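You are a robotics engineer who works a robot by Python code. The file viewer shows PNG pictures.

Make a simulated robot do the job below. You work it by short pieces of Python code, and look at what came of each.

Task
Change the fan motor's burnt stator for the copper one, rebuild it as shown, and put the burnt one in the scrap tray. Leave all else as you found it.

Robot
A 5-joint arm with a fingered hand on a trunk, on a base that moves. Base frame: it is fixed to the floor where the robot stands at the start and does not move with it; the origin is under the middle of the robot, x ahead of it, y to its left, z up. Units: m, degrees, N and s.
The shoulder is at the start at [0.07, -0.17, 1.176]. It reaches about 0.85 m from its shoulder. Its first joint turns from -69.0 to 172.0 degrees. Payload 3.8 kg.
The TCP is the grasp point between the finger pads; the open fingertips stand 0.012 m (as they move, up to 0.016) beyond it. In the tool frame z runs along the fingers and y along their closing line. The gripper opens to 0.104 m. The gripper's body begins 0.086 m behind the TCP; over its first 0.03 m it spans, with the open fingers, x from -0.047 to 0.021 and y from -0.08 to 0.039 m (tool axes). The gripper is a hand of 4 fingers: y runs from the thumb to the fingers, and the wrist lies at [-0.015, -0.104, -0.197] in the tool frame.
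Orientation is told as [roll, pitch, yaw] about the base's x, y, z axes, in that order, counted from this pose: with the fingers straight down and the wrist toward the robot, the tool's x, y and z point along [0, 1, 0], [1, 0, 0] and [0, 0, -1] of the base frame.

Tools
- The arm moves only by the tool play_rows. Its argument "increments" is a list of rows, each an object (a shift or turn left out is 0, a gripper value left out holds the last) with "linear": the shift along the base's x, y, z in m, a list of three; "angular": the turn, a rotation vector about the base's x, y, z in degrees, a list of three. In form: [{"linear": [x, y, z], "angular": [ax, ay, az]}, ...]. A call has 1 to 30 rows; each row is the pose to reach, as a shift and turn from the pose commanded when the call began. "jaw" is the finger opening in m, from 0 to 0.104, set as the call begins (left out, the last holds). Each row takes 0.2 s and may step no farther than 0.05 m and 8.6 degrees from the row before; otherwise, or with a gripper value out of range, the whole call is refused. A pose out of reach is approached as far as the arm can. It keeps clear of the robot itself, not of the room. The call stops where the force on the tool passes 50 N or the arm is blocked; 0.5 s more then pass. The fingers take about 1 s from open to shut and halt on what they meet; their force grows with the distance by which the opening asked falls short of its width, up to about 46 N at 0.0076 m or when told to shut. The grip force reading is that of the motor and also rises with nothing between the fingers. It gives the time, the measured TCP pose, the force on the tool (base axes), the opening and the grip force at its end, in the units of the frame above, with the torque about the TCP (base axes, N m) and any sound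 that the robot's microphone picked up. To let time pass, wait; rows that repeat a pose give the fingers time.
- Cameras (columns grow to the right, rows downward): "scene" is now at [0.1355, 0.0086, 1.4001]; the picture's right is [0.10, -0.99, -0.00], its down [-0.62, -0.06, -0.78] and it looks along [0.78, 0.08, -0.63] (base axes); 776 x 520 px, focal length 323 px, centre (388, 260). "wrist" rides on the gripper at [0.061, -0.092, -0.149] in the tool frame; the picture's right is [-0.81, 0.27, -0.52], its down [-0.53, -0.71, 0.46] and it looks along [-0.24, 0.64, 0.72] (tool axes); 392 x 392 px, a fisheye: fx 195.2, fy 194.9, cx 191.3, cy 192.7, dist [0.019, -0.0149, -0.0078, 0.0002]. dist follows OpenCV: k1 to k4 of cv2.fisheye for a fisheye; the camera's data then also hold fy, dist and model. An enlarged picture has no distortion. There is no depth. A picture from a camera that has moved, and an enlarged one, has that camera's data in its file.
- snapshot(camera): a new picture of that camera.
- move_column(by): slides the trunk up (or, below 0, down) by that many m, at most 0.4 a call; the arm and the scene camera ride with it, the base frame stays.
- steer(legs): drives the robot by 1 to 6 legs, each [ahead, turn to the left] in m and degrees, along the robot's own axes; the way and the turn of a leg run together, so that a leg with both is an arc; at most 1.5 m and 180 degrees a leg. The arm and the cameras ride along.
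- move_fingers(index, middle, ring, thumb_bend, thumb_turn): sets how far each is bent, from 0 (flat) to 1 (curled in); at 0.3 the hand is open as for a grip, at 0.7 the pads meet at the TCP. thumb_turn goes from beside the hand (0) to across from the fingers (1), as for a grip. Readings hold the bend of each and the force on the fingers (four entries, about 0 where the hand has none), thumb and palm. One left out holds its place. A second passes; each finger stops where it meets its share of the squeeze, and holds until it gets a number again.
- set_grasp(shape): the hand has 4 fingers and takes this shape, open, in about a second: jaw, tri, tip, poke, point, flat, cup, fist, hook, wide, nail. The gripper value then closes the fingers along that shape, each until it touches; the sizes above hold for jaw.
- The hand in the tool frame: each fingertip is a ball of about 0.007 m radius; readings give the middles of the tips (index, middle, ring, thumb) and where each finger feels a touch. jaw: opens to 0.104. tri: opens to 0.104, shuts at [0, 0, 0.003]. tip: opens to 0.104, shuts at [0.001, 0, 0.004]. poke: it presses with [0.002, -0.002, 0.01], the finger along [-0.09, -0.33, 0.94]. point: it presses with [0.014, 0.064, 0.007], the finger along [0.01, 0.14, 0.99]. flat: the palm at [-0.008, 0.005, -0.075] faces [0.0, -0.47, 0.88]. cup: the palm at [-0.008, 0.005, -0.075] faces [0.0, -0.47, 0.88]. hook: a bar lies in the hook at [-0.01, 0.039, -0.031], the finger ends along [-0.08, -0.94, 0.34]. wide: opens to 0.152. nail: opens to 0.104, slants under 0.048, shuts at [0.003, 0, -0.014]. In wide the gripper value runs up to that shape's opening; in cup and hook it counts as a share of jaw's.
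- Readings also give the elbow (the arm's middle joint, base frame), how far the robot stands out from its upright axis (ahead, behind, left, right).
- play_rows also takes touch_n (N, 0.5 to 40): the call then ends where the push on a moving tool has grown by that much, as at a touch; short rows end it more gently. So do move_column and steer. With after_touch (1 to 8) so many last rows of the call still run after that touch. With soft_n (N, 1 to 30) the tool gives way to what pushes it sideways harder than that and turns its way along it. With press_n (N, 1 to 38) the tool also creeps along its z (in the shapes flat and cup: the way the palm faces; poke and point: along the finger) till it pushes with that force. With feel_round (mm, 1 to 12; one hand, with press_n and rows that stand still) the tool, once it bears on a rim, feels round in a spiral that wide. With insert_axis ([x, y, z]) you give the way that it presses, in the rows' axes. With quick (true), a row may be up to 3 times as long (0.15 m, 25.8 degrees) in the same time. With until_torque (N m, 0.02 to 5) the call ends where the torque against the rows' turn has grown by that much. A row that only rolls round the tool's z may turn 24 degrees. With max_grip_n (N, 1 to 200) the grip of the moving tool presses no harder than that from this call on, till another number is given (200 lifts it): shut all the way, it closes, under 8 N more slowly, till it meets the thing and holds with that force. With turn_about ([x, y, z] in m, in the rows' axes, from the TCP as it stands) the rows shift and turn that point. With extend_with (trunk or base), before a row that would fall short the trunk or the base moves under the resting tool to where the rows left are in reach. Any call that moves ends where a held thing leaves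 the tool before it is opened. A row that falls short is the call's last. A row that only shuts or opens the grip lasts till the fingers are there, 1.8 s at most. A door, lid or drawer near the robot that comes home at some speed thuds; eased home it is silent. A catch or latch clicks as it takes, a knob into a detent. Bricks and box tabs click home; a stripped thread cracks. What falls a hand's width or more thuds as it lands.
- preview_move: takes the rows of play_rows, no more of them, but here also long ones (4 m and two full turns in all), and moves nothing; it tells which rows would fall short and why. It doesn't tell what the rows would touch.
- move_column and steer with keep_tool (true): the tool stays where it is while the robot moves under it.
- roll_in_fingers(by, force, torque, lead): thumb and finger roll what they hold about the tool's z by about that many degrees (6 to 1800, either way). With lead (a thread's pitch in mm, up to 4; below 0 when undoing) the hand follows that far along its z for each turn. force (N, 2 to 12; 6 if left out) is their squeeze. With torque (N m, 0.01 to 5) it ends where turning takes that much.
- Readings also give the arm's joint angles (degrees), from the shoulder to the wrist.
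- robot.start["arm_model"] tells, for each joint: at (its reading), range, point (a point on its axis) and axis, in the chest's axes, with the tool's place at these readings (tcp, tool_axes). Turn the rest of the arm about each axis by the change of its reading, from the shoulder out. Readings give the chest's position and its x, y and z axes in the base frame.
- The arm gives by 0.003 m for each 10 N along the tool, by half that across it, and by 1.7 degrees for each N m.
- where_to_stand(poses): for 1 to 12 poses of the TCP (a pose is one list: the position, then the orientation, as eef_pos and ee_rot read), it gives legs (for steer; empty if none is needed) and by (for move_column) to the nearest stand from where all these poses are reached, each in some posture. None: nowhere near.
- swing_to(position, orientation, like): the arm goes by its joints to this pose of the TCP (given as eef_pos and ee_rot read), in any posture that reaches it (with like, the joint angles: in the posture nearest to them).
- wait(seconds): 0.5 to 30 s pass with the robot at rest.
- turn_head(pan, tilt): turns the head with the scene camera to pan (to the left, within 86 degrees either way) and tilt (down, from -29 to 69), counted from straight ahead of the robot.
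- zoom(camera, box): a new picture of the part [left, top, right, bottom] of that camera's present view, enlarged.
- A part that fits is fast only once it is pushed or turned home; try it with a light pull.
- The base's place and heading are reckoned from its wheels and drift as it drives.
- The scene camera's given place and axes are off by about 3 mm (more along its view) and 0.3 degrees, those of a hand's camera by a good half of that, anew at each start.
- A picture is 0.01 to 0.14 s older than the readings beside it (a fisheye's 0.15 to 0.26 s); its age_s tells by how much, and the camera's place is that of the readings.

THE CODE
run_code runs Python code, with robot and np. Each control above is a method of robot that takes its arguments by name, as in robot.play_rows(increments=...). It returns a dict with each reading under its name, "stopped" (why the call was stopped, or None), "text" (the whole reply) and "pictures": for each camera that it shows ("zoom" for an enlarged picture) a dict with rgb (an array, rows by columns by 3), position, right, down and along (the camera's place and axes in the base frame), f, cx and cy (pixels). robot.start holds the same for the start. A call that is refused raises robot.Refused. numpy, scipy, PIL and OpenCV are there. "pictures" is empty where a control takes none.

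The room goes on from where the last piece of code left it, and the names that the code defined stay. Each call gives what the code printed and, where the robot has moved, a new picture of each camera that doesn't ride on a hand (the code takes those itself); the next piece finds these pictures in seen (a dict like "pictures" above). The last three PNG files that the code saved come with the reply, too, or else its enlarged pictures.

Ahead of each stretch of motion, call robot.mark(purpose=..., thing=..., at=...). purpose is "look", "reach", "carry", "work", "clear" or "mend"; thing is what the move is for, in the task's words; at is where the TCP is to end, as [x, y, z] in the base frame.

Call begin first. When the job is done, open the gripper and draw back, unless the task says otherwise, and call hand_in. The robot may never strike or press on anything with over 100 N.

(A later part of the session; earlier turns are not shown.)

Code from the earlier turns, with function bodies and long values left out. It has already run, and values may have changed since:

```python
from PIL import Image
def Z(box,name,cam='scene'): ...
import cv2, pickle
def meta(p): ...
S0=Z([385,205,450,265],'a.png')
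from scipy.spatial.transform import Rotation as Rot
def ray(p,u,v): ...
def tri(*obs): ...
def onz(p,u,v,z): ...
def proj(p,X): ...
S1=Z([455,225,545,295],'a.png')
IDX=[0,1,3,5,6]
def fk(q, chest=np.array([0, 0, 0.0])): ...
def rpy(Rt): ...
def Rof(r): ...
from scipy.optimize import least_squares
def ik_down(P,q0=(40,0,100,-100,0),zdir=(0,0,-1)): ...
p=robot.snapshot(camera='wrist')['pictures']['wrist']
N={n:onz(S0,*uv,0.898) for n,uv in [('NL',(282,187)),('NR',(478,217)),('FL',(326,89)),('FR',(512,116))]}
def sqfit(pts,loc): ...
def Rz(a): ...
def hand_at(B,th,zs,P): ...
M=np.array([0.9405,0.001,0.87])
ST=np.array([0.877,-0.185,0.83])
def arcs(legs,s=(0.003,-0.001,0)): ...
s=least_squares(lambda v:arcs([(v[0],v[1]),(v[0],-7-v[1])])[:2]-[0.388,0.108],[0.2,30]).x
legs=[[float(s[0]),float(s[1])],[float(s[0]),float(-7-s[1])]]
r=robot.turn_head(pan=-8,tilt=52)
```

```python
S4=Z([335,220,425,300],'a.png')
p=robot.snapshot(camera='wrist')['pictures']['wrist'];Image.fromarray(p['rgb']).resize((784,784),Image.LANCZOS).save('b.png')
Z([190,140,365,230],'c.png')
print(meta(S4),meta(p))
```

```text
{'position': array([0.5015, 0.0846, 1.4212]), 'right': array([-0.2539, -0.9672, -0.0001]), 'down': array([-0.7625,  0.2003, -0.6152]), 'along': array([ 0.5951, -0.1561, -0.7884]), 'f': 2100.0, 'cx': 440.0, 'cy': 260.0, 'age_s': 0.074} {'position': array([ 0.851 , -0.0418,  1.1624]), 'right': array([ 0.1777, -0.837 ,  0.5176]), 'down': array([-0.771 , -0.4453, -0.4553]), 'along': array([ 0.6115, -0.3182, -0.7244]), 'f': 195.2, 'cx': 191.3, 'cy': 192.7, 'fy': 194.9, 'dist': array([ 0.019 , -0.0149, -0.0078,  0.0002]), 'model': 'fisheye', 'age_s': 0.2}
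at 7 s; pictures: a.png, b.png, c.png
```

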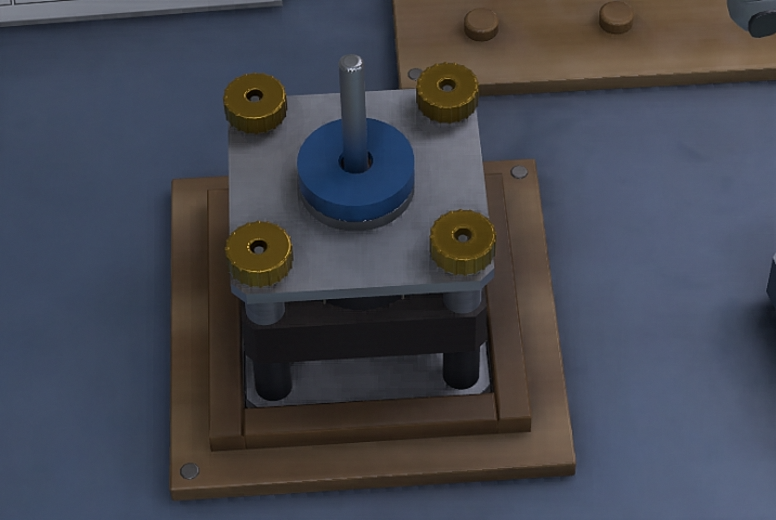

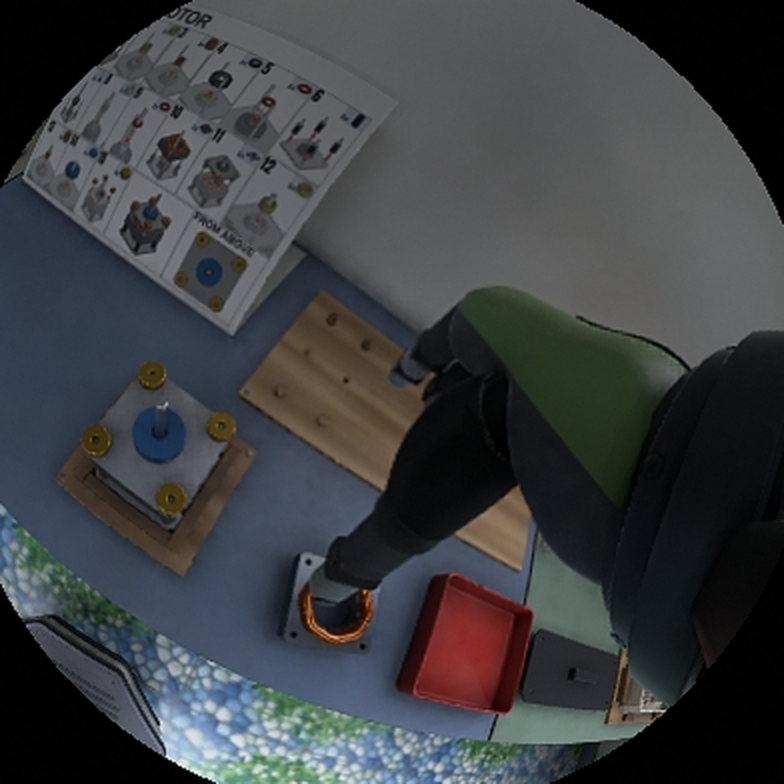

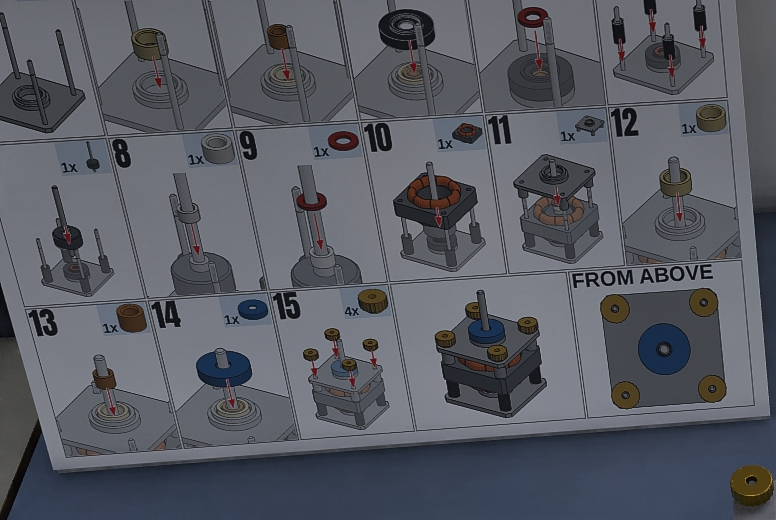

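```python
def Z2(box,name,cam='wrist',k=2):
    p=dict(robot.zoom(camera=cam,box=box)['pictures']['zoom'])
    im=Image.fromarray(p['rgb']);im=im.resize((im.width*k,im.height*k),Image.LANCZOS);im.save(name)
    p['rgb']=np.array(im);p['f']*=k;p['cx']=(p['cx']+.5)*k-.5;p['cy']=(p['cy']+.5)*k-.5
    return p
S5=Z2([350,226,402,284],'a.png','scene')
W5=Z2([35,175,125,265],'b.png')
W6=Z2([130,265,200,335],'c.png')
print(meta(S5),meta(W5),meta(W6))
```

```text
{'position': array([0.5015, 0.0846, 1.4212]), 'right': array([-0.2539, -0.9672, -0.0001]), 'down': array([-0.7625,  0.2003, -0.6152]), 'along': array([ 0.5951, -0.1561, -0.7884]), 'f': 5793.0, 'cx': 991.7, 'cy': 610.1, 'age_s': 0.074} {'position': array([ 0.851 , -0.0418,  1.1624]), 'right': array([ 0.1777, -0.837 ,  0.5176]), 'down': array([-0.771 , -0.4453, -0.4553]), 'along': array([ 0.6115, -0.3182, -0.7244]), 'f': 1053.0, 'cx': 1156.7, 'cy': 185.7, 'age_s': 0.2} {'position': array([ 0.851 , -0.0418,  1.1624]), 'right': array([ 0.1777, -0.837 ,  0.5176]), 'down': array([-0.771 , -0.4453, -0.4553]), 'along': array([ 0.6115, -0.3182, -0.7244]), 'f': 1447.8, 'cx': 642.5, 'cy': -561.7, 'age_s': 0.2}
at 7 s; pictures: a.png, b.png, c.png
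```

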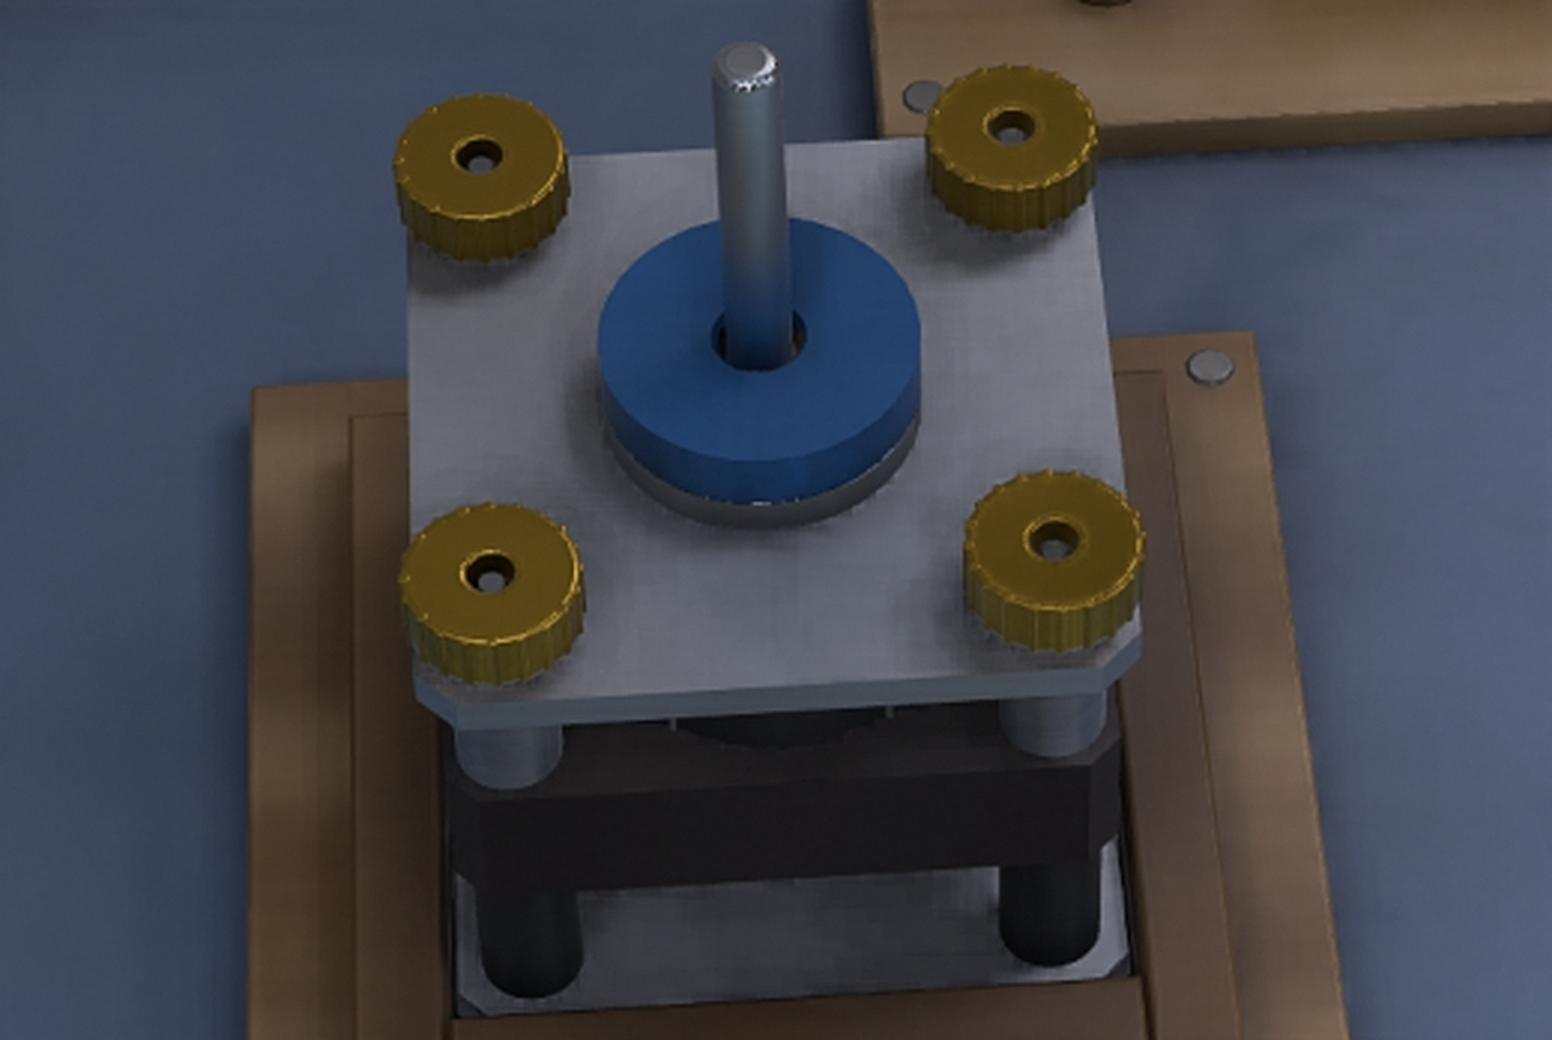

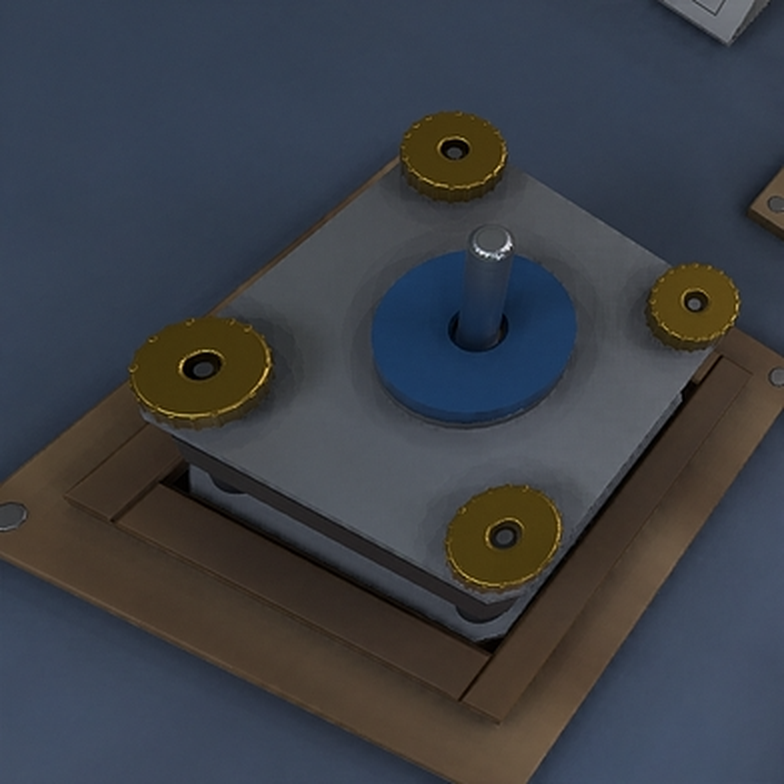

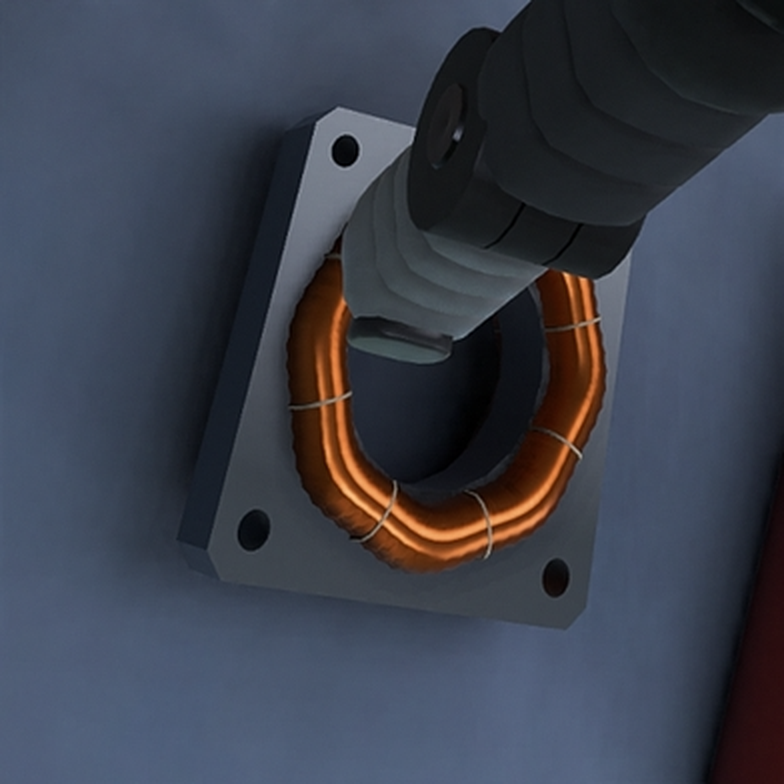

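```python
obs={'NL':((489,571),(201,368)),'NR':((1054,539),(505,536)),'FL':((479,156),(454,150)),'FR':((1012,125),(694,302)),'tip':((745,60),(491,240)),'cap':((759,336),(478,330)),'screwFR':((1210,367),(779,376))}
T={}
for n,(a,b) in obs.items():
    T[n],e=tri((S5,*a),(W5,*b));print(n,T[n],e)
c,yaw,hs,res=sqfit([T[k] for k in('NL','NR','FL','FR')],[(-1,1),(-1,-1),(1,1),(1,-1)]);print(c,yaw,hs,res)
U=Rz(yaw)[:,0];V=Rz(yaw)[:,1];C=np.array([*c,0])
def onu(p,uu,vv,u0):
    o,d=ray(p,uu,vv);X=o+d*(u0-(o-C)@U)/(d@U);return np.array([(X-C)@U,(X-C)@V,X[2]])
for hw in (0.040,0.041):
  print(hw)
  for n,uv in [('plate top L',(455,706)),('plate top R',(1105,668)),('plate bot L',(457,731)),('st top L',(481,799)),('st top R',(1088,766)),('st bot R',(1088,860)),('st bot M',(780,880))]:
    print(n,onu(S5,*uv,-hw))
for n,uv,u0 in [('nut top front',(494,644),-hs-0.0105),('nut bot front',(496,686),-hs-0.0105),('cap top front',(765,461),-0.019),('cap bot front',(767,503),-0.019),('boss bot',(768,527),-0.0185),('spacer bot',(532,997),-hs-0.006),('leg bot',(510,789),-hs-0.006)]:
    print(n,onu(S5,*uv,u0))
print('nut dia',np.linalg.norm(onz(S5,402,578,0.898)-onz(S5,584,566,0.898)),'hole',np.linalg.norm(onz(S5,465,572,0.898)-onz(S5,514,570,0.898)),'shaft',np.linalg.norm(onz(S5,712,75,0.94)-onz(S5,780,72,0.94)),'cap',np.linalg.norm(onz(S5,598,345,0.9)-onz(S5,921,330,0.9)))
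for z in (0.83,0.835,0.84): print(z,sqfit([onz(W6,345,150,z),onz(W6,253,529,z),onz(W6,555,578,z)],[(1,1),(-1,1),(-1,-1)]))
print('st hole',np.linalg.norm(onz(W6,237,529,.835)-onz(W6,270,529,.835)))
```

```text
NL [0.9176 0.0349 0.8962] [0.6, 0.6]
NR [ 0.9059 -0.0297  0.896 ] [0.7, 0.7]
FL [0.9828 0.0232 0.895 ] [0.23, 0.23]
FR [ 0.9705 -0.0414  0.8958] [0.37, 0.37]
tip [ 0.9447 -0.0033  0.9439] [0.41, 0.41]
cap [ 0.9441 -0.0033  0.8967] [0.54, 0.54]
screwFR [ 0.9959 -0.0765  0.8105] [0.22, 0.22]
[ 0.9442 -0.0032] -10.416388791831993 0.03290741822664395 [0.2185 0.0104 0.3189 0.2326]
0.04
plate top L [-0.04    0.0385  0.8805]
plate top R [-0.04   -0.0378  0.8803]
plate bot L [-0.04    0.0386  0.8756]
st top L [-0.04    0.0367  0.8619]
st top R [-0.04   -0.036   0.8611]
st bot R [-0.04   -0.0363  0.8417]
st bot M [-0.04    0.0016  0.8414]
0.041
plate top L [-0.041   0.0384  0.8818]
plate top R [-0.041  -0.0377  0.8817]
plate bot L [-0.041   0.0385  0.877 ]
st top L [-0.041   0.0366  0.8632]
st top R [-0.041  -0.0359  0.8625]
st bot R [-0.041  -0.0362  0.8431]
st bot M [-0.041   0.0016  0.8429]
nut top front [-0.0434  0.0329  0.8962]
nut bot front [-0.0434  0.0332  0.8883]
cap top front [-0.019   0.0006  0.8967]
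cap bot front [-0.019   0.0006  0.8888]
boss bot [-0.0185  0.0006  0.8837]
spacer bot [-0.0389  0.0334  0.8179]
leg bot [-0.0389  0.0332  0.8621]
nut dia 0.020937458959432137 hole 0.005634902241761762 shaft 0.0077244070978349615 cap 0.03827827161749238
0.83 (array([ 0.881 , -0.1916]), np.float64(2.492959862614382), np.float64(0.03326304667450224), array([0.0313, 0.0443, 0.0313]))
0.835 (array([ 0.8805, -0.1893]), np.float64(2.492959862614362), np.float64(0.03276270000370647), array([0.0308, 0.0436, 0.0308]))
0.84 (array([ 0.8801, -0.1871]), np.float64(2.4929598626143914), np.float64(0.03226235333291069), array([0.0304, 0.0429, 0.0304]))
st hole 0.006402482741575348
at 7 s; pictures: none, as the robot has not moved
```

```python
ST8={'r':r}
def upd(r):
    ST8['r']=r;return r
def pos(): return np.array(ST8['r']['eef_pos'])
def Rcur(): return Rof(ST8['r']['ee_rot'])
def chest(): return np.array(ST8['r']['chest position']),np.array(ST8['r']['chest axes']).T
def q5(): return np.array(ST8['r']['joint angles'])[IDX]
def yaw_at(P,dz=0.,zdir=(0,0,-1)):
    c,Rc=chest();q,e,err=ik_down(Rc.T@(np.array(P)-c-[0,0,dz]),q5(),Rc.T@np.array(zdir,float))
    return rpy(Rc@Rof(e)),q,err
def brief(r):
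    print({k:r.get(k) for k in('stopped','t','eef_pos','ee_rot','force','wrist_torque','opening','grasp_force','finger forces','fingertips','joint angles','chest position')})
    known=set(robot.start.keys())
    for l in r['text'].split('\n'):
        if l.split(':')[0] not in known: print('  >',l)
def curve(pts,rad=0.03):
    pts=[np.array(p,float) for p in pts];out=[pts[0]]
    for i in range(1,len(pts)-1):
        a,b,c=pts[i-1],pts[i],pts[i+1];la,lc=np.linalg.norm(a-b),np.linalg.norm(c-b)
        if la<1e-6 or lc<1e-6: continue
        p0=b+(a-b)/la*min(rad,la*.5);p1=b+(c-b)/lc*min(rad,lc*.5)
        out+=[(1-t)**2*p0+2*t*(1-t)*b+t*t*p1 for t in np.linspace(0,1,12)]
    out.append(pts[-1]);out=np.array(out)
    s=np.r_[0,np.cumsum(np.linalg.norm(np.diff(out,axis=0),axis=1))]
    return out,s
def mkrows(pts,step=0.025,rad=0.03,hold=0,ease=True,keeprot=False):
    p0=pos();R=Rcur();out,s=curve([p0]+list(pts),rad)
    n=max(1,int(np.ceil(s[-1]/step*(1.3 if ease else 1))))
    t=np.arange(1,n+1)/n
    if ease: t=0.4*t+0.6*(3*t*t-2*t**3)
    rows=[]
    for k,ti in enumerate(t):
        P=np.array([np.interp(ti*s[-1],s,out[:,i]) for i in range(3)])
        row={'linear':[float(x) for x in P-p0]}
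        if not keeprot:
            e,q,err=yaw_at(P)
            if err>0.05: print('IK err',P,err,q.round(0))
            row['angular']=[float(x) for x in Rot.from_matrix(Rof(e)@R.T).as_rotvec(degrees=True)]
        rows.append(row)
    return rows+[rows[-1]]*hold
def go(pts,step=0.025,rad=0.03,hold=0,ease=True,keeprot=False,show=True,**kw):
    r=upd(robot.play_rows(increments=mkrows(pts,step,rad,hold,ease,keeprot),**kw))
    if show or r['stopped']: brief(r)
    return r
NL=T['NL'].copy()
tgt=np.array([NL[0],NL[1],0.965])
print(yaw_at(tgt),yaw_at([NL[0],NL[1],0.897]))
rows=mkrows([[0.92,0.0,0.99],tgt])
pv=robot.preview_move(increments=rows);print(pv['text'])
robot.mark(purpose='reach',thing='near-left thumb nut',at=[NL[0],NL[1],0.897])
r=go([[0.92,0.01,0.995],tgt],jaw=0.036)
W7=Z2([140,180,240,280],'a.png')
S7=Z2([335,190,425,290],'b.png','scene',1)
```

```text
(array([ 0.    ,  0.0008, 26.3618]), array([  31.8857,  -19.1656,  110.4068, -110.0444,  -27.6084]), np.float64(1.5999998304500468e-06)) (array([ 0.    ,  0.0008, 24.7959]), array([ 23.7792, -18.5338, 107.1709, -98.6892, -28.9191]), np.float64(1.599999847891351e-06))
would fall short: row 7, 8, 9 (row 7: the arm would meet the robot's body; short by 0.015 m and 3.0 degrees; no clear posture reaches the last pose from here; with extend_with the robot looks for a place from which the rows are in reach)
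fingertips at the last pose, as now bent (base frame): [[0.971, 0.061, 0.964], [0.919, 0.025, 1.013], [0.924, 0.01, 1.021], [0.865, 0.008, 0.964]]
{'stopped': None, 't': 9.2, 'eef_pos': [0.9226, 0.0033, 0.9931], 'ee_rot': [0.0, -0.1, 18.9], 'force': [-0.2, 0.6, -0.1], 'wrist_torque': [0.0, -0.02, 0.0], 'opening': 0.0336, 'grasp_force': 0.1, 'finger forces': [0.0, 0.0, 0.1, 0.0, 0.0, 0.1], 'fingertips': [[0.0004, 0.0241, 0.0042], [-0.0099, -0.0029, -0.0471], [-0.0246, -0.0076, -0.0557], [-0.0013, -0.0253, 0.0028]], 'joint angles': [36.2, -15.1, 0.0, 111.6, 0.0, -113.4, -20.5], 'chest position': [0.3799, 0.1099, 1.2161]}
  > out of reach, approached as far as the arm can: row 7 (row 7: the arm would meet the robot's body; short by 0.017 m and 4.0 degrees)
  > joints allow a turn about the tool's z of: [0.0, 0.0]
at 9 s; pictures: scene, a.png, b.png
```

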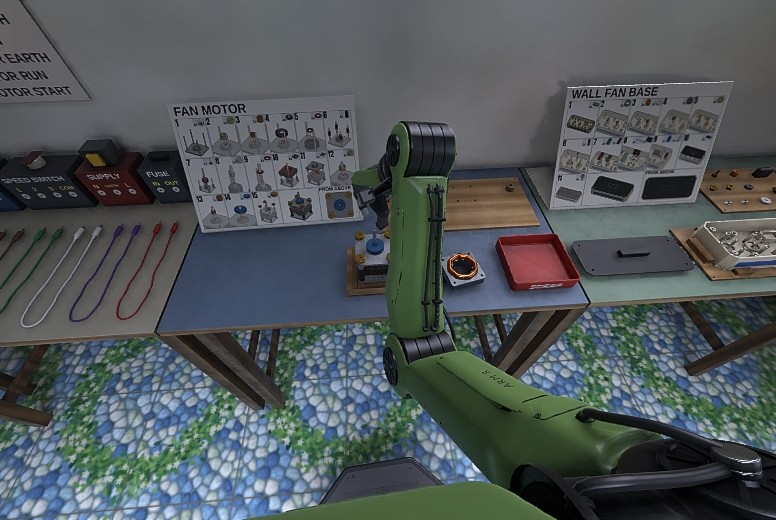

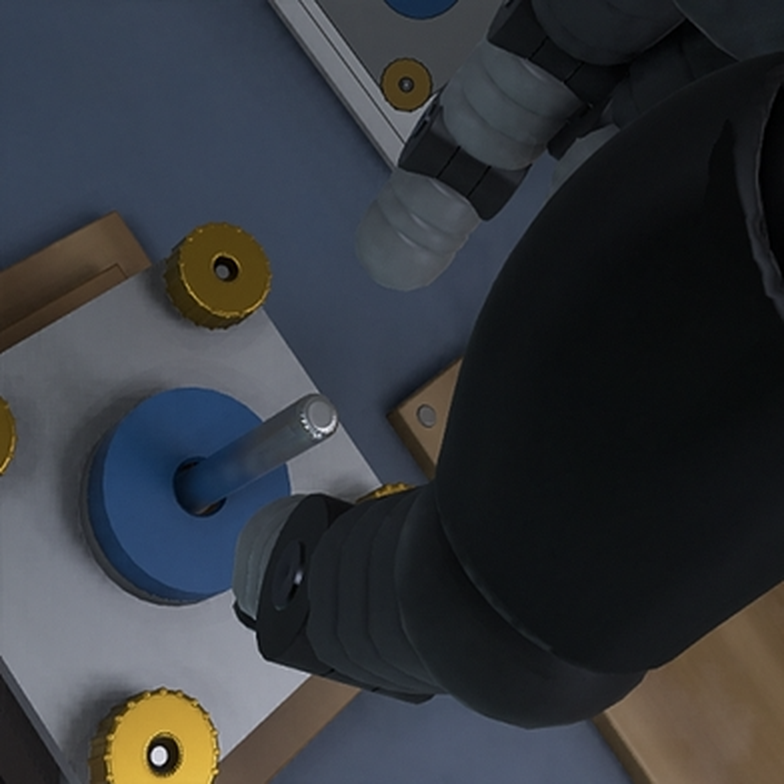

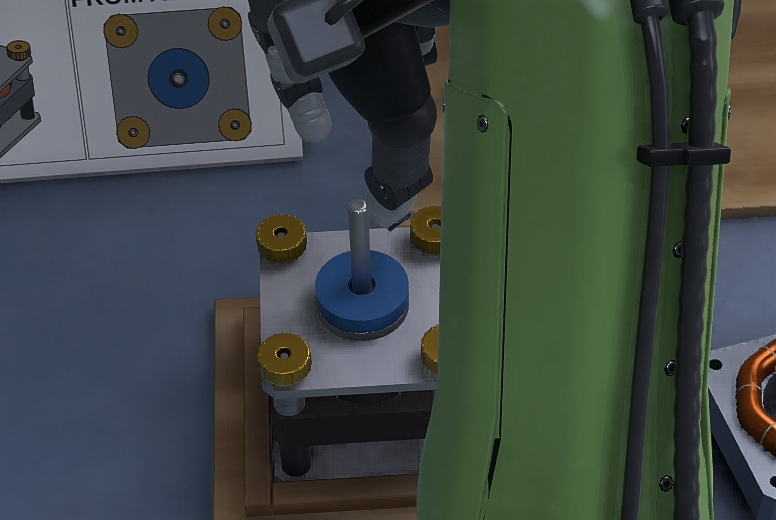

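```python
def prev_local(Pl,viaq=None):
    c,Rc=chest();q,e,err=ik_down(np.array(Pl,float),q5())
    if err>0.05: return q,e,'IKerr'
    P=Rc@np.array(Pl)+c;Rt=Rc@Rof(e)
    n=6;rows=[];p0=pos()
    for t in np.arange(1,n+1)/n:
        Pi=p0+(P-p0)*t;ei,_,_=yaw_at(Pi)
        rows.append({'linear':[float(x) for x in Pi-p0],'angular':[float(x) for x in Rot.from_matrix(Rof(ei)@Rcur().T).as_rotvec(degrees=True)]})
    pv=robot.preview_move(increments=rows)
    return q,e,pv['text'].split('\n')[0][:150]
for h in (-0.32,-0.25):
  for x in (0.54,0.6,0.66):
    for y in (-0.06,-0.03,0.0,0.03):
        q,e,t=prev_local([x,y,h]);print(h,x,y,q.round(0),round(e[2],1),'F-b',round(e[2]-np.degrees(np.arctan2(y,x)),1),t[:110])
```

```text
-0.32 0.54 -0.06 [ 22. -13. 112. -99. -20.] 21.0 F-b 27.3 would fall short: row 1, 2, 3, 4, 5, 6 (row 1: the arm would meet the robot's body; short by 0.013 m and 0.0 d
-0.32 0.54 -0.03 [ 23. -17. 109. -99. -26.] 27.7 F-b 30.8 would fall short: row 1, 2, 3, 4, 5, 6 (row 1: the arm would meet the robot's body; short by 0.015 m and 1.0 d
-0.32 0.54 0.0 [ 24. -20. 107. -99. -31.] 34.3 F-b 34.3 would fall short: row 1, 2, 3, 4, 5, 6 (row 1: the arm would meet the robot's body; short by 0.017 m and 2.0 d
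-0.32 0.54 0.03 [ 25. -23. 103. -99. -36.] 40.3 F-b 37.1 IKerr
-0.32 0.6 -0.06 [ 30. -11.  98. -92. -16.] 18.2 F-b 23.9 every row is in reach
-0.32 0.6 -0.03 [ 31. -14.  95. -92. -20.] 23.9 F-b 26.7 would fall short: row 1, 2, 3, 4, 5, 6 (row 1: the arm would meet the robot's body; short by 0.013 m and 0.0 d
-0.32 0.6 0.0 [ 32. -17.  93. -91. -25.] 29.4 F-b 29.4 would fall short: row 1, 2, 3, 4, 5, 6 (row 1: the arm would meet the robot's body; short by 0.018 m and 1.0 d
-0.32 0.6 0.03 [ 33. -20.  89. -91. -29.] 34.7 F-b 31.9 would fall short: row 1, 2, 3, 4, 5, 6 (row 1: the arm would meet the robot's body; short by 0.021 m and 2.0 d
-0.32 0.66 -0.06 [ 39.  -9.  81. -84. -12.] 15.6 F-b 20.8 every row is in reach
-0.32 0.66 -0.03 [ 40. -12.  79. -84. -16.] 20.4 F-b 23.0 every row is in reach
-0.32 0.66 0.0 [ 41. -15.  76. -83. -19.] 25.0 F-b 25.0 would fall short: row 1, 2, 3, 4, 5, 6 (row 1: the arm would meet the robot's body; short by 0.011 m and 0.0 d
-0.32 0.66 0.03 [ 42. -17.  73. -81. -21.] 29.4 F-b 26.8 would fall short: row 1, 2, 3, 4, 5, 6 (row 1: the arm would meet the robot's body; short by 0.025 m and 1.0 d
-0.25 0.54 -0.06 [  31.  -13.  115. -111.  -19.] 22.2 F-b 28.6 every row is in reach
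-0.25 0.54 -0.03 [  31.  -17.  113. -111.  -25.] 29.2 F-b 32.3 would fall short: row 1, 2, 3, 4, 5, 6 (row 1: the arm would meet the robot's body; short by 0.004 m and 1.0 d
-0.25 0.54 0.0 [  32.  -21.  110. -110.  -30.] 36.0 F-b 36.0 would fall short: row 1, 2, 3, 4, 5, 6 (row 1: the arm would meet the robot's body; short by 0.009 m and 2.0 d
-0.25 0.54 0.03 [  34.  -23.  105. -111.  -31.] 39.5 F-b 36.3 IKerr
-0.25 0.6 -0.06 [  38.  -11.  101. -103.  -15.] 18.9 F-b 24.7 every row is in reach
-0.25 0.6 -0.03 [  38.  -15.   99. -103.  -19.] 24.8 F-b 27.6 every row is in reach
-0.25 0.6 0.0 [  39.  -18.   96. -102.  -23.] 30.4 F-b 30.4 would fall short: row 1, 2, 3, 4, 5, 6 (row 1: the arm would meet the robot's body; short by 0.01 m and 1.0 de
-0.25 0.6 0.03 [  40.  -21.   93. -101.  -27.] 35.8 F-b 32.9 would fall short: row 1, 2, 3, 4, 5, 6 (row 1: the arm would meet the robot's body; short by 0.014 m and 2.0 d
-0.25 0.66 -0.06 [ 45. -10.  85. -94. -11.] 16.0 F-b 21.2 every row is in reach
-0.25 0.66 -0.03 [ 46. -13.  83. -93. -15.] 20.8 F-b 23.4 every row is in reach
-0.25 0.66 0.0 [ 47. -15.  80. -92. -17.] 25.5 F-b 25.5 every row is in reach
-0.25 0.66 0.03 [ 48. -18.  77. -91. -20.] 29.9 F-b 27.3 would fall short: row 1, 2, 3, 4, 5, 6 (row 1: the arm would meet the robot's body; short by 0.018 m and 1.0 d
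at 9 s; pictures: scene
```

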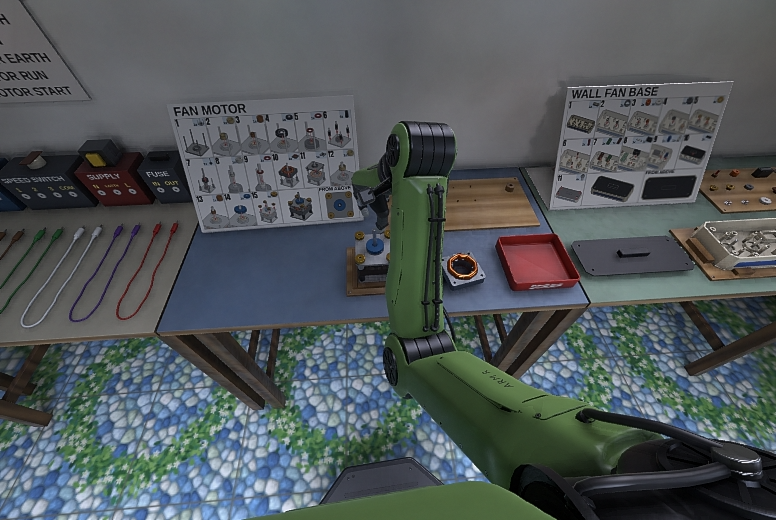

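```python
def prev_local(Pl):
    c,Rc=chest();q,e,err=ik_down(np.array(Pl,float),q5())
    if err>0.05: return q,e,'IKerr'
    P=Rc@np.array(Pl)+c
    via=Rc@np.array([Pl[0],-0.12,Pl[2]])+c
    rows=mkrows([Rc@np.array([0.55,-0.12,-0.23])+c,via,P],step=0.04,ease=False,rad=0.001)
    pv=robot.preview_move(increments=rows)
    return q,e,str(len(rows))+' '+pv['text'].split('\n')[0][:150]
for x,h in ((0.535,-0.32),(0.535,-0.29),(0.535,-0.26),(0.57,-0.37),(0.57,-0.3),(0.57,-0.24)):
    for y in (-0.09,-0.075,-0.06,-0.045,-0.03):
        q,e,t=prev_local([x,y,h]);print(h,x,y,q.round(1),round(e[2],1),'F-b',round(e[2]-np.degrees(np.arctan2(y,x)),1),t[:110])
```

```text
-0.32 0.535 -0.09 [ 20.9  -9.  114.5 -99.5 -14. ] 14.5 F-b 24.0 5 every row is in reach
-0.32 0.535 -0.075 [ 21.1 -11.  113.7 -99.5 -17.2] 17.9 F-b 25.8 6 every row is in reach
-0.32 0.535 -0.06 [ 21.4 -12.9 112.8 -99.4 -20.3] 21.2 F-b 27.6 6 would fall short: row 6 (row 6: the arm would meet the robot's body; short by 0.018 m and 4.0 degrees; no cl
-0.32 0.535 -0.045 [ 21.8 -14.9 111.7 -99.4 -23.3] 24.6 F-b 29.4 7 would fall short: row 7 (row 7: the arm would meet the robot's body; short by 0.034 m and 8.0 degrees; no cl
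-0.32 0.535 -0.03 [ 22.1 -16.7 110.5 -99.4 -26.3] 28.0 F-b 31.2 7 would fall short: row 6, 7 (row 6: the arm would meet the robot's body; short by 0.01 m and 3.0 degrees; no 
-0.29 0.535 -0.09 [  24.4   -9.1  116.5 -105.   -13.9] 15.0 F-b 24.5 5 every row is in reach
-0.29 0.535 -0.075 [  24.7  -11.2  115.6 -104.9  -17. ] 18.4 F-b 26.4 5 every row is in reach
-0.29 0.535 -0.06 [  25.   -13.2  114.6 -104.9  -20.1] 21.9 F-b 28.3 5 would fall short: row 5 (row 5: the arm would meet the robot's body; short by 0.012 m and 3.0 degrees; the l
-0.29 0.535 -0.045 [  25.3  -15.1  113.5 -104.8  -23.1] 25.4 F-b 30.2 6 would fall short: row 6 (row 6: the arm would meet the robot's body; short by 0.025 m and 6.0 degrees; no cl
-0.29 0.535 -0.03 [  25.6  -17.   112.3 -104.8  -26. ] 28.8 F-b 32.0 6 would fall short: row 6 (row 6: the arm would meet the robot's body; short by 0.042 m and 9.0 degrees; no cl
-0.26 0.535 -0.09 [  28.4   -9.2  117.8 -110.3  -13.5] 15.3 F-b 24.9 4 every row is in reach
-0.26 0.535 -0.075 [  28.6  -11.3  117.  -110.2  -16.6] 18.9 F-b 26.8 4 every row is in reach
-0.26 0.535 -0.06 [  28.8  -13.3  116.  -110.1  -19.6] 22.4 F-b 28.8 5 every row is in reach
-0.26 0.535 -0.045 [  29.1  -15.3  114.8 -110.   -22.5] 25.9 F-b 30.7 5 would fall short: row 5 (row 5: the arm would meet the robot's body; short by 0.018 m and 4.0 degrees; no cl
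-0.26 0.535 -0.03 [  29.4  -17.2  113.5 -109.9  -25.4] 29.4 F-b 32.6 6 would fall short: row 6 (row 6: the arm would meet the robot's body; short by 0.031 m and 8.0 degrees; no cl
-0.37 0.57 -0.09 [ 21.   -7.8 102.3 -87.1 -12.2] 12.6 F-b 21.6 7 every row is in reach
-0.37 0.57 -0.075 [ 21.3  -9.6 101.6 -87.1 -15. ] 15.6 F-b 23.1 7 every row is in reach
-0.37 0.57 -0.06 [ 21.6 -11.3 100.7 -87.  -17.7] 18.5 F-b 24.5 7 would fall short: row 7 (row 7: the arm would meet the robot's body; short by 0.008 m and 1.0 degrees; the l
-0.37 0.57 -0.045 [ 21.9 -13.   99.7 -86.9 -20.3] 21.4 F-b 25.9 8 would fall short: row 8 (row 8: the arm would meet the robot's body; short by 0.022 m and 4.0 degrees; no cl
-0.37 0.57 -0.03 [ 22.4 -14.7  98.5 -86.8 -22.9] 24.3 F-b 27.3 8 would fall short: row 8 (row 8: the arm would meet the robot's body; short by 0.038 m and 7.0 degrees; no cl
-0.3 0.57 -0.09 [ 27.6  -8.2 107.9 -99.4 -12.2] 13.6 F-b 22.6 5 every row is in reach
-0.3 0.57 -0.075 [ 27.9 -10.1 107.1 -99.3 -14.9] 16.8 F-b 24.3 5 every row is in reach
-0.3 0.57 -0.06 [ 28.2 -11.9 106.2 -99.2 -17.6] 19.9 F-b 25.9 6 every row is in reach
-0.3 0.57 -0.045 [ 28.5 -13.7 105.1 -99.  -20.2] 23.0 F-b 27.6 6 would fall short: row 6 (row 6: the arm would meet the robot's body; short by 0.005 m and 1.0 degrees; the l
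-0.3 0.57 -0.03 [ 28.9 -15.4 103.9 -98.9 -22.8] 26.1 F-b 29.2 6 would fall short: row 6 (row 6: the arm would meet the robot's body; short by 0.024 m and 5.0 degrees; the l
-0.24 0.57 -0.09 [  34.9   -8.4  110.5 -109.2  -11.5] 14.1 F-b 23.1 4 every row is in reach
-0.24 0.57 -0.075 [  35.1  -10.4  109.6 -109.   -14.1] 17.4 F-b 24.9 4 every row is in reach
-0.24 0.57 -0.06 [  35.3  -12.2  108.7 -108.8  -16.7] 20.6 F-b 26.6 4 every row is in reach
-0.24 0.57 -0.045 [  35.6  -14.1  107.6 -108.5  -19.1] 23.8 F-b 28.3 5 every row is in reach
-0.24 0.57 -0.03 [  35.9  -15.8  106.3 -108.3  -21.6] 27.0 F-b 30.0 5 would fall short: row 5 (row 5: the arm would meet the robot's body; short by 0.004 m and 1.0 degrees; the l
at 9 s; pictures: scene
```

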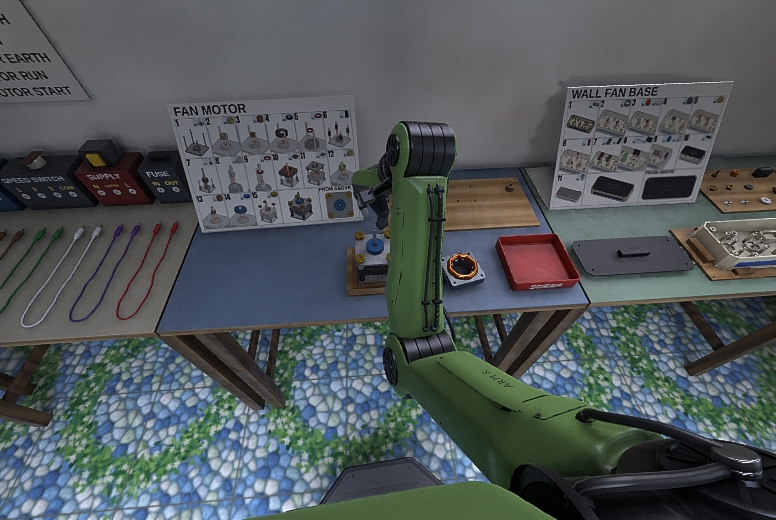

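```python
robot.mark(purpose='reach',thing='near-left thumb nut',at=[NL[0],NL[1],0.897])
r=upd(robot.steer(legs=[[0,7.0]]));brief(r);print(r['robot x, y, heading'])
def box_for(X,half,cam='scene'):
    p=robot.snapshot(camera=cam)['pictures'][cam]
    if cam=='scene':
        u,v=proj(p,X);return [float(max(0,u-half*1.49)),float(max(0,v-half)),float(min(776,u+half*1.49)),float(min(520,v+half))]
    d=np.array(X)-p['position'];d=np.array([d@p['right'],d@p['down'],d@p['along']])
    K=np.array([[p['f'],0,p['cx']],[0,p['fy'],p['cy']],[0,0,1]])
    u,v=cv2.fisheye.projectPoints(d.reshape(1,1,3),np.zeros(3),np.zeros(3),K,np.array(p['dist']))[0][0,0]
    return [float(max(0,u-half)),float(max(0,v-half)),float(min(392,u+half)),float(min(392,v+half))]
def look(X,half,name,cam='wrist',k=2,marks=()):
    p=Z2([int(round(b)) for b in box_for(X,half,cam)],name,cam,k)
    if len(marks):
        im=p['rgb'].copy()
        for m in marks:
            u,v=proj(p,m);cv2.drawMarker(im,(int(round(u)),int(round(v))),(255,0,0),cv2.MARKER_CROSS,12,1)
        Image.fromarray(im).save(name)
    return p
MK=[T[k] for k in('NL','NR','FL','FR','tip')]
W8=look(T['cap'],55,'a.png',marks=MK)
S8=look(T['cap']+[0,0,0.01],32,'b.png','scene',marks=MK)
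```

```text
{'stopped': None, 't': 10.3, 'eef_pos': [0.9318, 0.068, 0.9934], 'ee_rot': [-0.1, -0.1, 25.8], 'force': [-0.5, -0.4, 0.5], 'wrist_torque': [0.0, 0.02, 0.0], 'opening': 0.0336, 'grasp_force': 0.0, 'finger forces': [0.0, 0.1, 0.0, 0.1, 0.0, 0.0], 'fingertips': [[0.0004, 0.0241, 0.0042], [-0.0099, -0.0029, -0.0471], [-0.0246, -0.0076, -0.0557], [-0.0013, -0.0253, 0.0028]], 'joint angles': [36.2, -15.1, 0.0, 111.7, 0.0, -113.6, -20.5], 'chest position': [0.3797, 0.1098, 1.2161]}
[0.3753, 0.1083, -0.0]
at 10 s; pictures: scene, a.png, b.png
```

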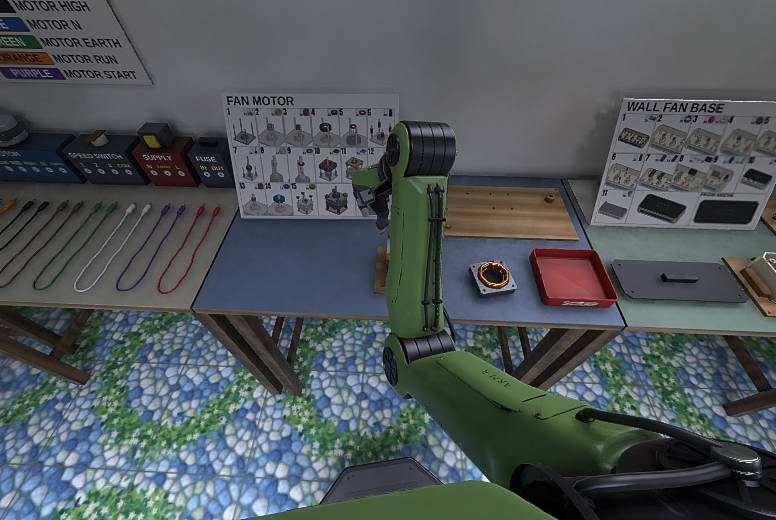

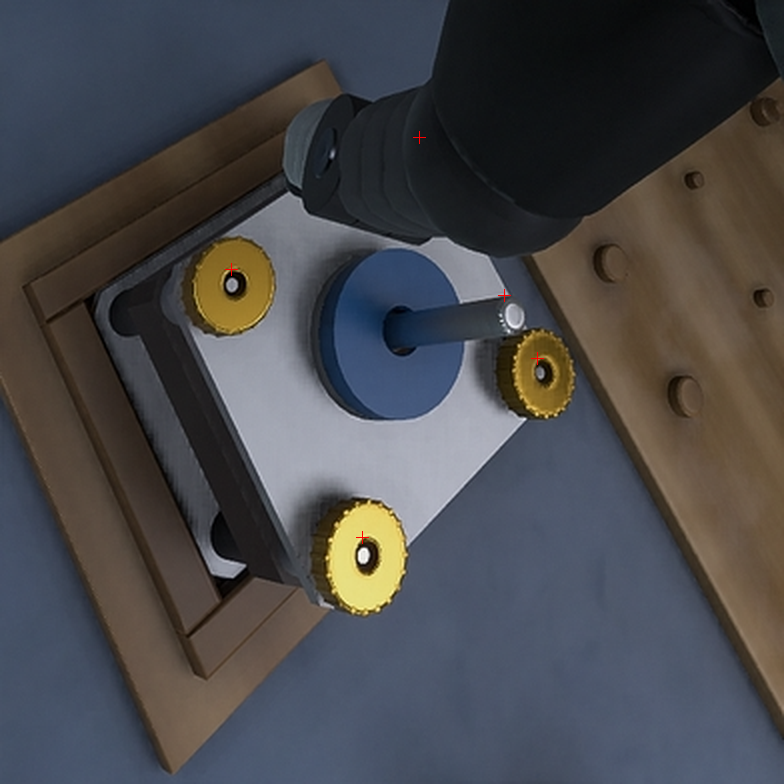

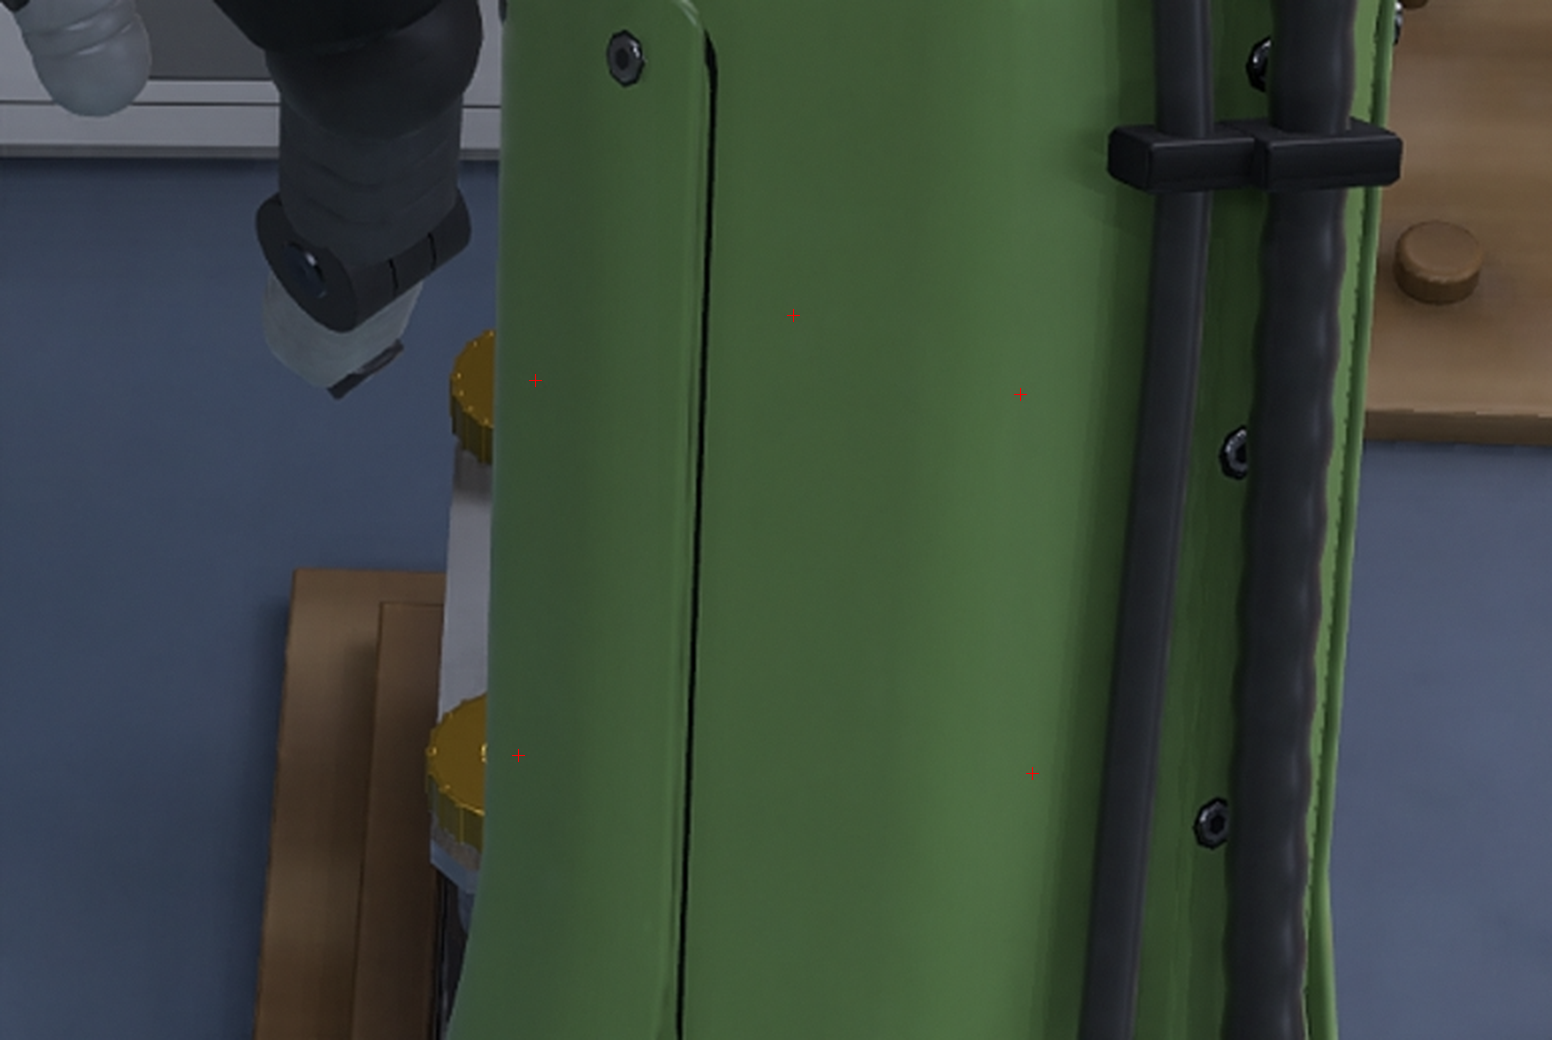

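```python
W8b=look(T['cap'],55,'a.png',marks=MK)
print(meta(W8),meta(W8b))
o7={'FL':(226,267),'NR':(163,753),'tip':(319,413),'screwFR':(426,415)}
for k,uv in o7.items():
    print(k,'W5+W7',*tri((W5,*obs[k][1]),(W7,*uv)),'S5+W7',*tri((S5,*obs[k][0]),(W7,*uv)),'W7 onz',onz(W7,*uv,T[k][2])-T[k])
o8={'NL':(234,284),'NR':(367,555),'FR':(543,372),'tip':(513,315)}
for k,uv in o8.items():
    print(k,'W8 onz',onz(W8,*uv,T[k][2])-T[k])
```

```text
{'position': array([0.8226, 0.0821, 1.1443]), 'right': array([ 0.6012, -0.608 ,  0.5187]), 'down': array([-0.4077, -0.7916, -0.4553]), 'along': array([ 0.6874,  0.0623, -0.7237]), 'f': 1004.2, 'cx': 408.7, 'cy': -194.5, 'age_s': 0.208} {'position': array([0.8226, 0.0821, 1.1443]), 'right': array([ 0.6012, -0.608 ,  0.5187]), 'down': array([-0.4077, -0.7916, -0.4553]), 'along': array([ 0.6874,  0.0623, -0.7237]), 'f': 1004.2, 'cx': 408.7, 'cy': -194.5, 'age_s': 0.208}
FL W5+W7 [0.9802 0.0218 0.9   ] [0.04, 0.04] S5+W7 [0.9871 0.0221 0.8902] [0.69, 0.69] W7 onz [ 0.0008 -0.0015  0.    ]
NR W5+W7 [ 0.9049 -0.0304  0.8987] [0.07, 0.07] S5+W7 [ 0.905  -0.0296  0.8979] [1.0, 1.0] W7 onz [-0.     -0.0015  0.    ]
tip W5+W7 [ 0.9427 -0.0043  0.9475] [0.16, 0.16] S5+W7 [ 0.9438 -0.0037  0.9453] [1.01, 1.01] W7 onz [ 0.0001 -0.0018  0.    ]
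screwFR W5+W7 [ 0.9577 -0.0437  0.9308] [23.88, 23.88] S5+W7 [ 1.4848 -0.2185  0.208 ] [16.34, 16.34] W7 onz [0.0597 0.0238 0.    ]
NL W8 onz [-0.0015 -0.0032  0.    ]
NR W8 onz [-0.0013 -0.0034  0.    ]
FR W8 onz [-0.0012 -0.0035  0.    ]
tip W8 onz [-0.0013 -0.0042  0.    ]
at 10 s; pictures: a.png
```

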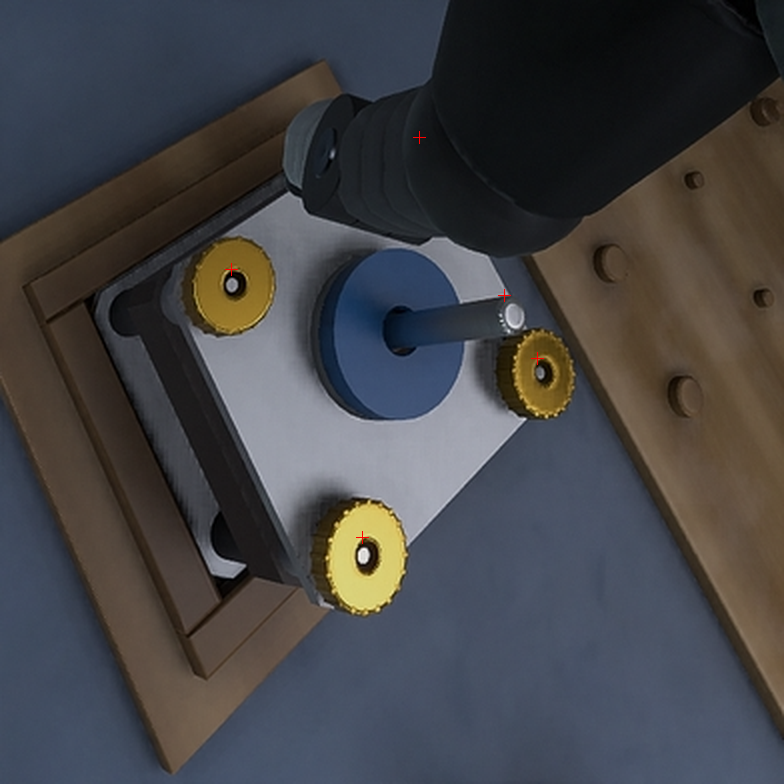

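```python
def tool2w(v,r=None):
    r=r or ST8['r'];return np.array(r['eef_pos'])+Rof(r['ee_rot'])@np.array(v)
def go_checked(pts,**kw):
    rk={k:kw[k] for k in('step','rad','hold','ease','keeprot') if k in kw}
    pv=robot.preview_move(increments=mkrows(pts,**rk));t=pv['text'].split('\n')[0]
    if 'every row is in reach' not in t:
        print('PREVIEW',t);raise RuntimeError('short')
    return go(pts,**kw)
NL=np.array([0.915,0.0323,0.898])
r=go_checked([[NL[0],NL[1],0.965],[NL[0],NL[1],0.925]],rad=0.02)
W9=look([NL[0]+0.005,NL[1],0.91],45,'a.png',marks=[NL]+[tool2w(f) for f in r['fingertips']])
S9=look([NL[0],NL[1],0.92],30,'b.png','scene',marks=[NL]+[tool2w(f) for f in r['fingertips']])
```

```text
{'stopped': None, 't': 11.6, 'eef_pos': [0.9149, 0.0315, 0.9247], 'ee_rot': [-0.1, -0.1, 17.8], 'force': [-0.4, 0.0, 0.1], 'wrist_torque': [0.0, 0.01, 0.0], 'opening': 0.0336, 'grasp_force': 0.0, 'finger forces': [0.0, 0.0, 0.0, 0.0, 0.0, 0.0], 'fingertips': [[0.0004, 0.0241, 0.0042], [-0.0099, -0.0029, -0.0471], [-0.0246, -0.0076, -0.0557], [-0.0013, -0.0253, 0.0028]], 'joint angles': [24.6, -10.6, 0.0, 115.7, 0.0, -104.7, -16.3], 'chest position': [0.3797, 0.1101, 1.2161]}
  > joints allow a turn about the tool's z of: [0.0, 0.0]
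at 12 s; pictures: scene, a.png, b.png
```

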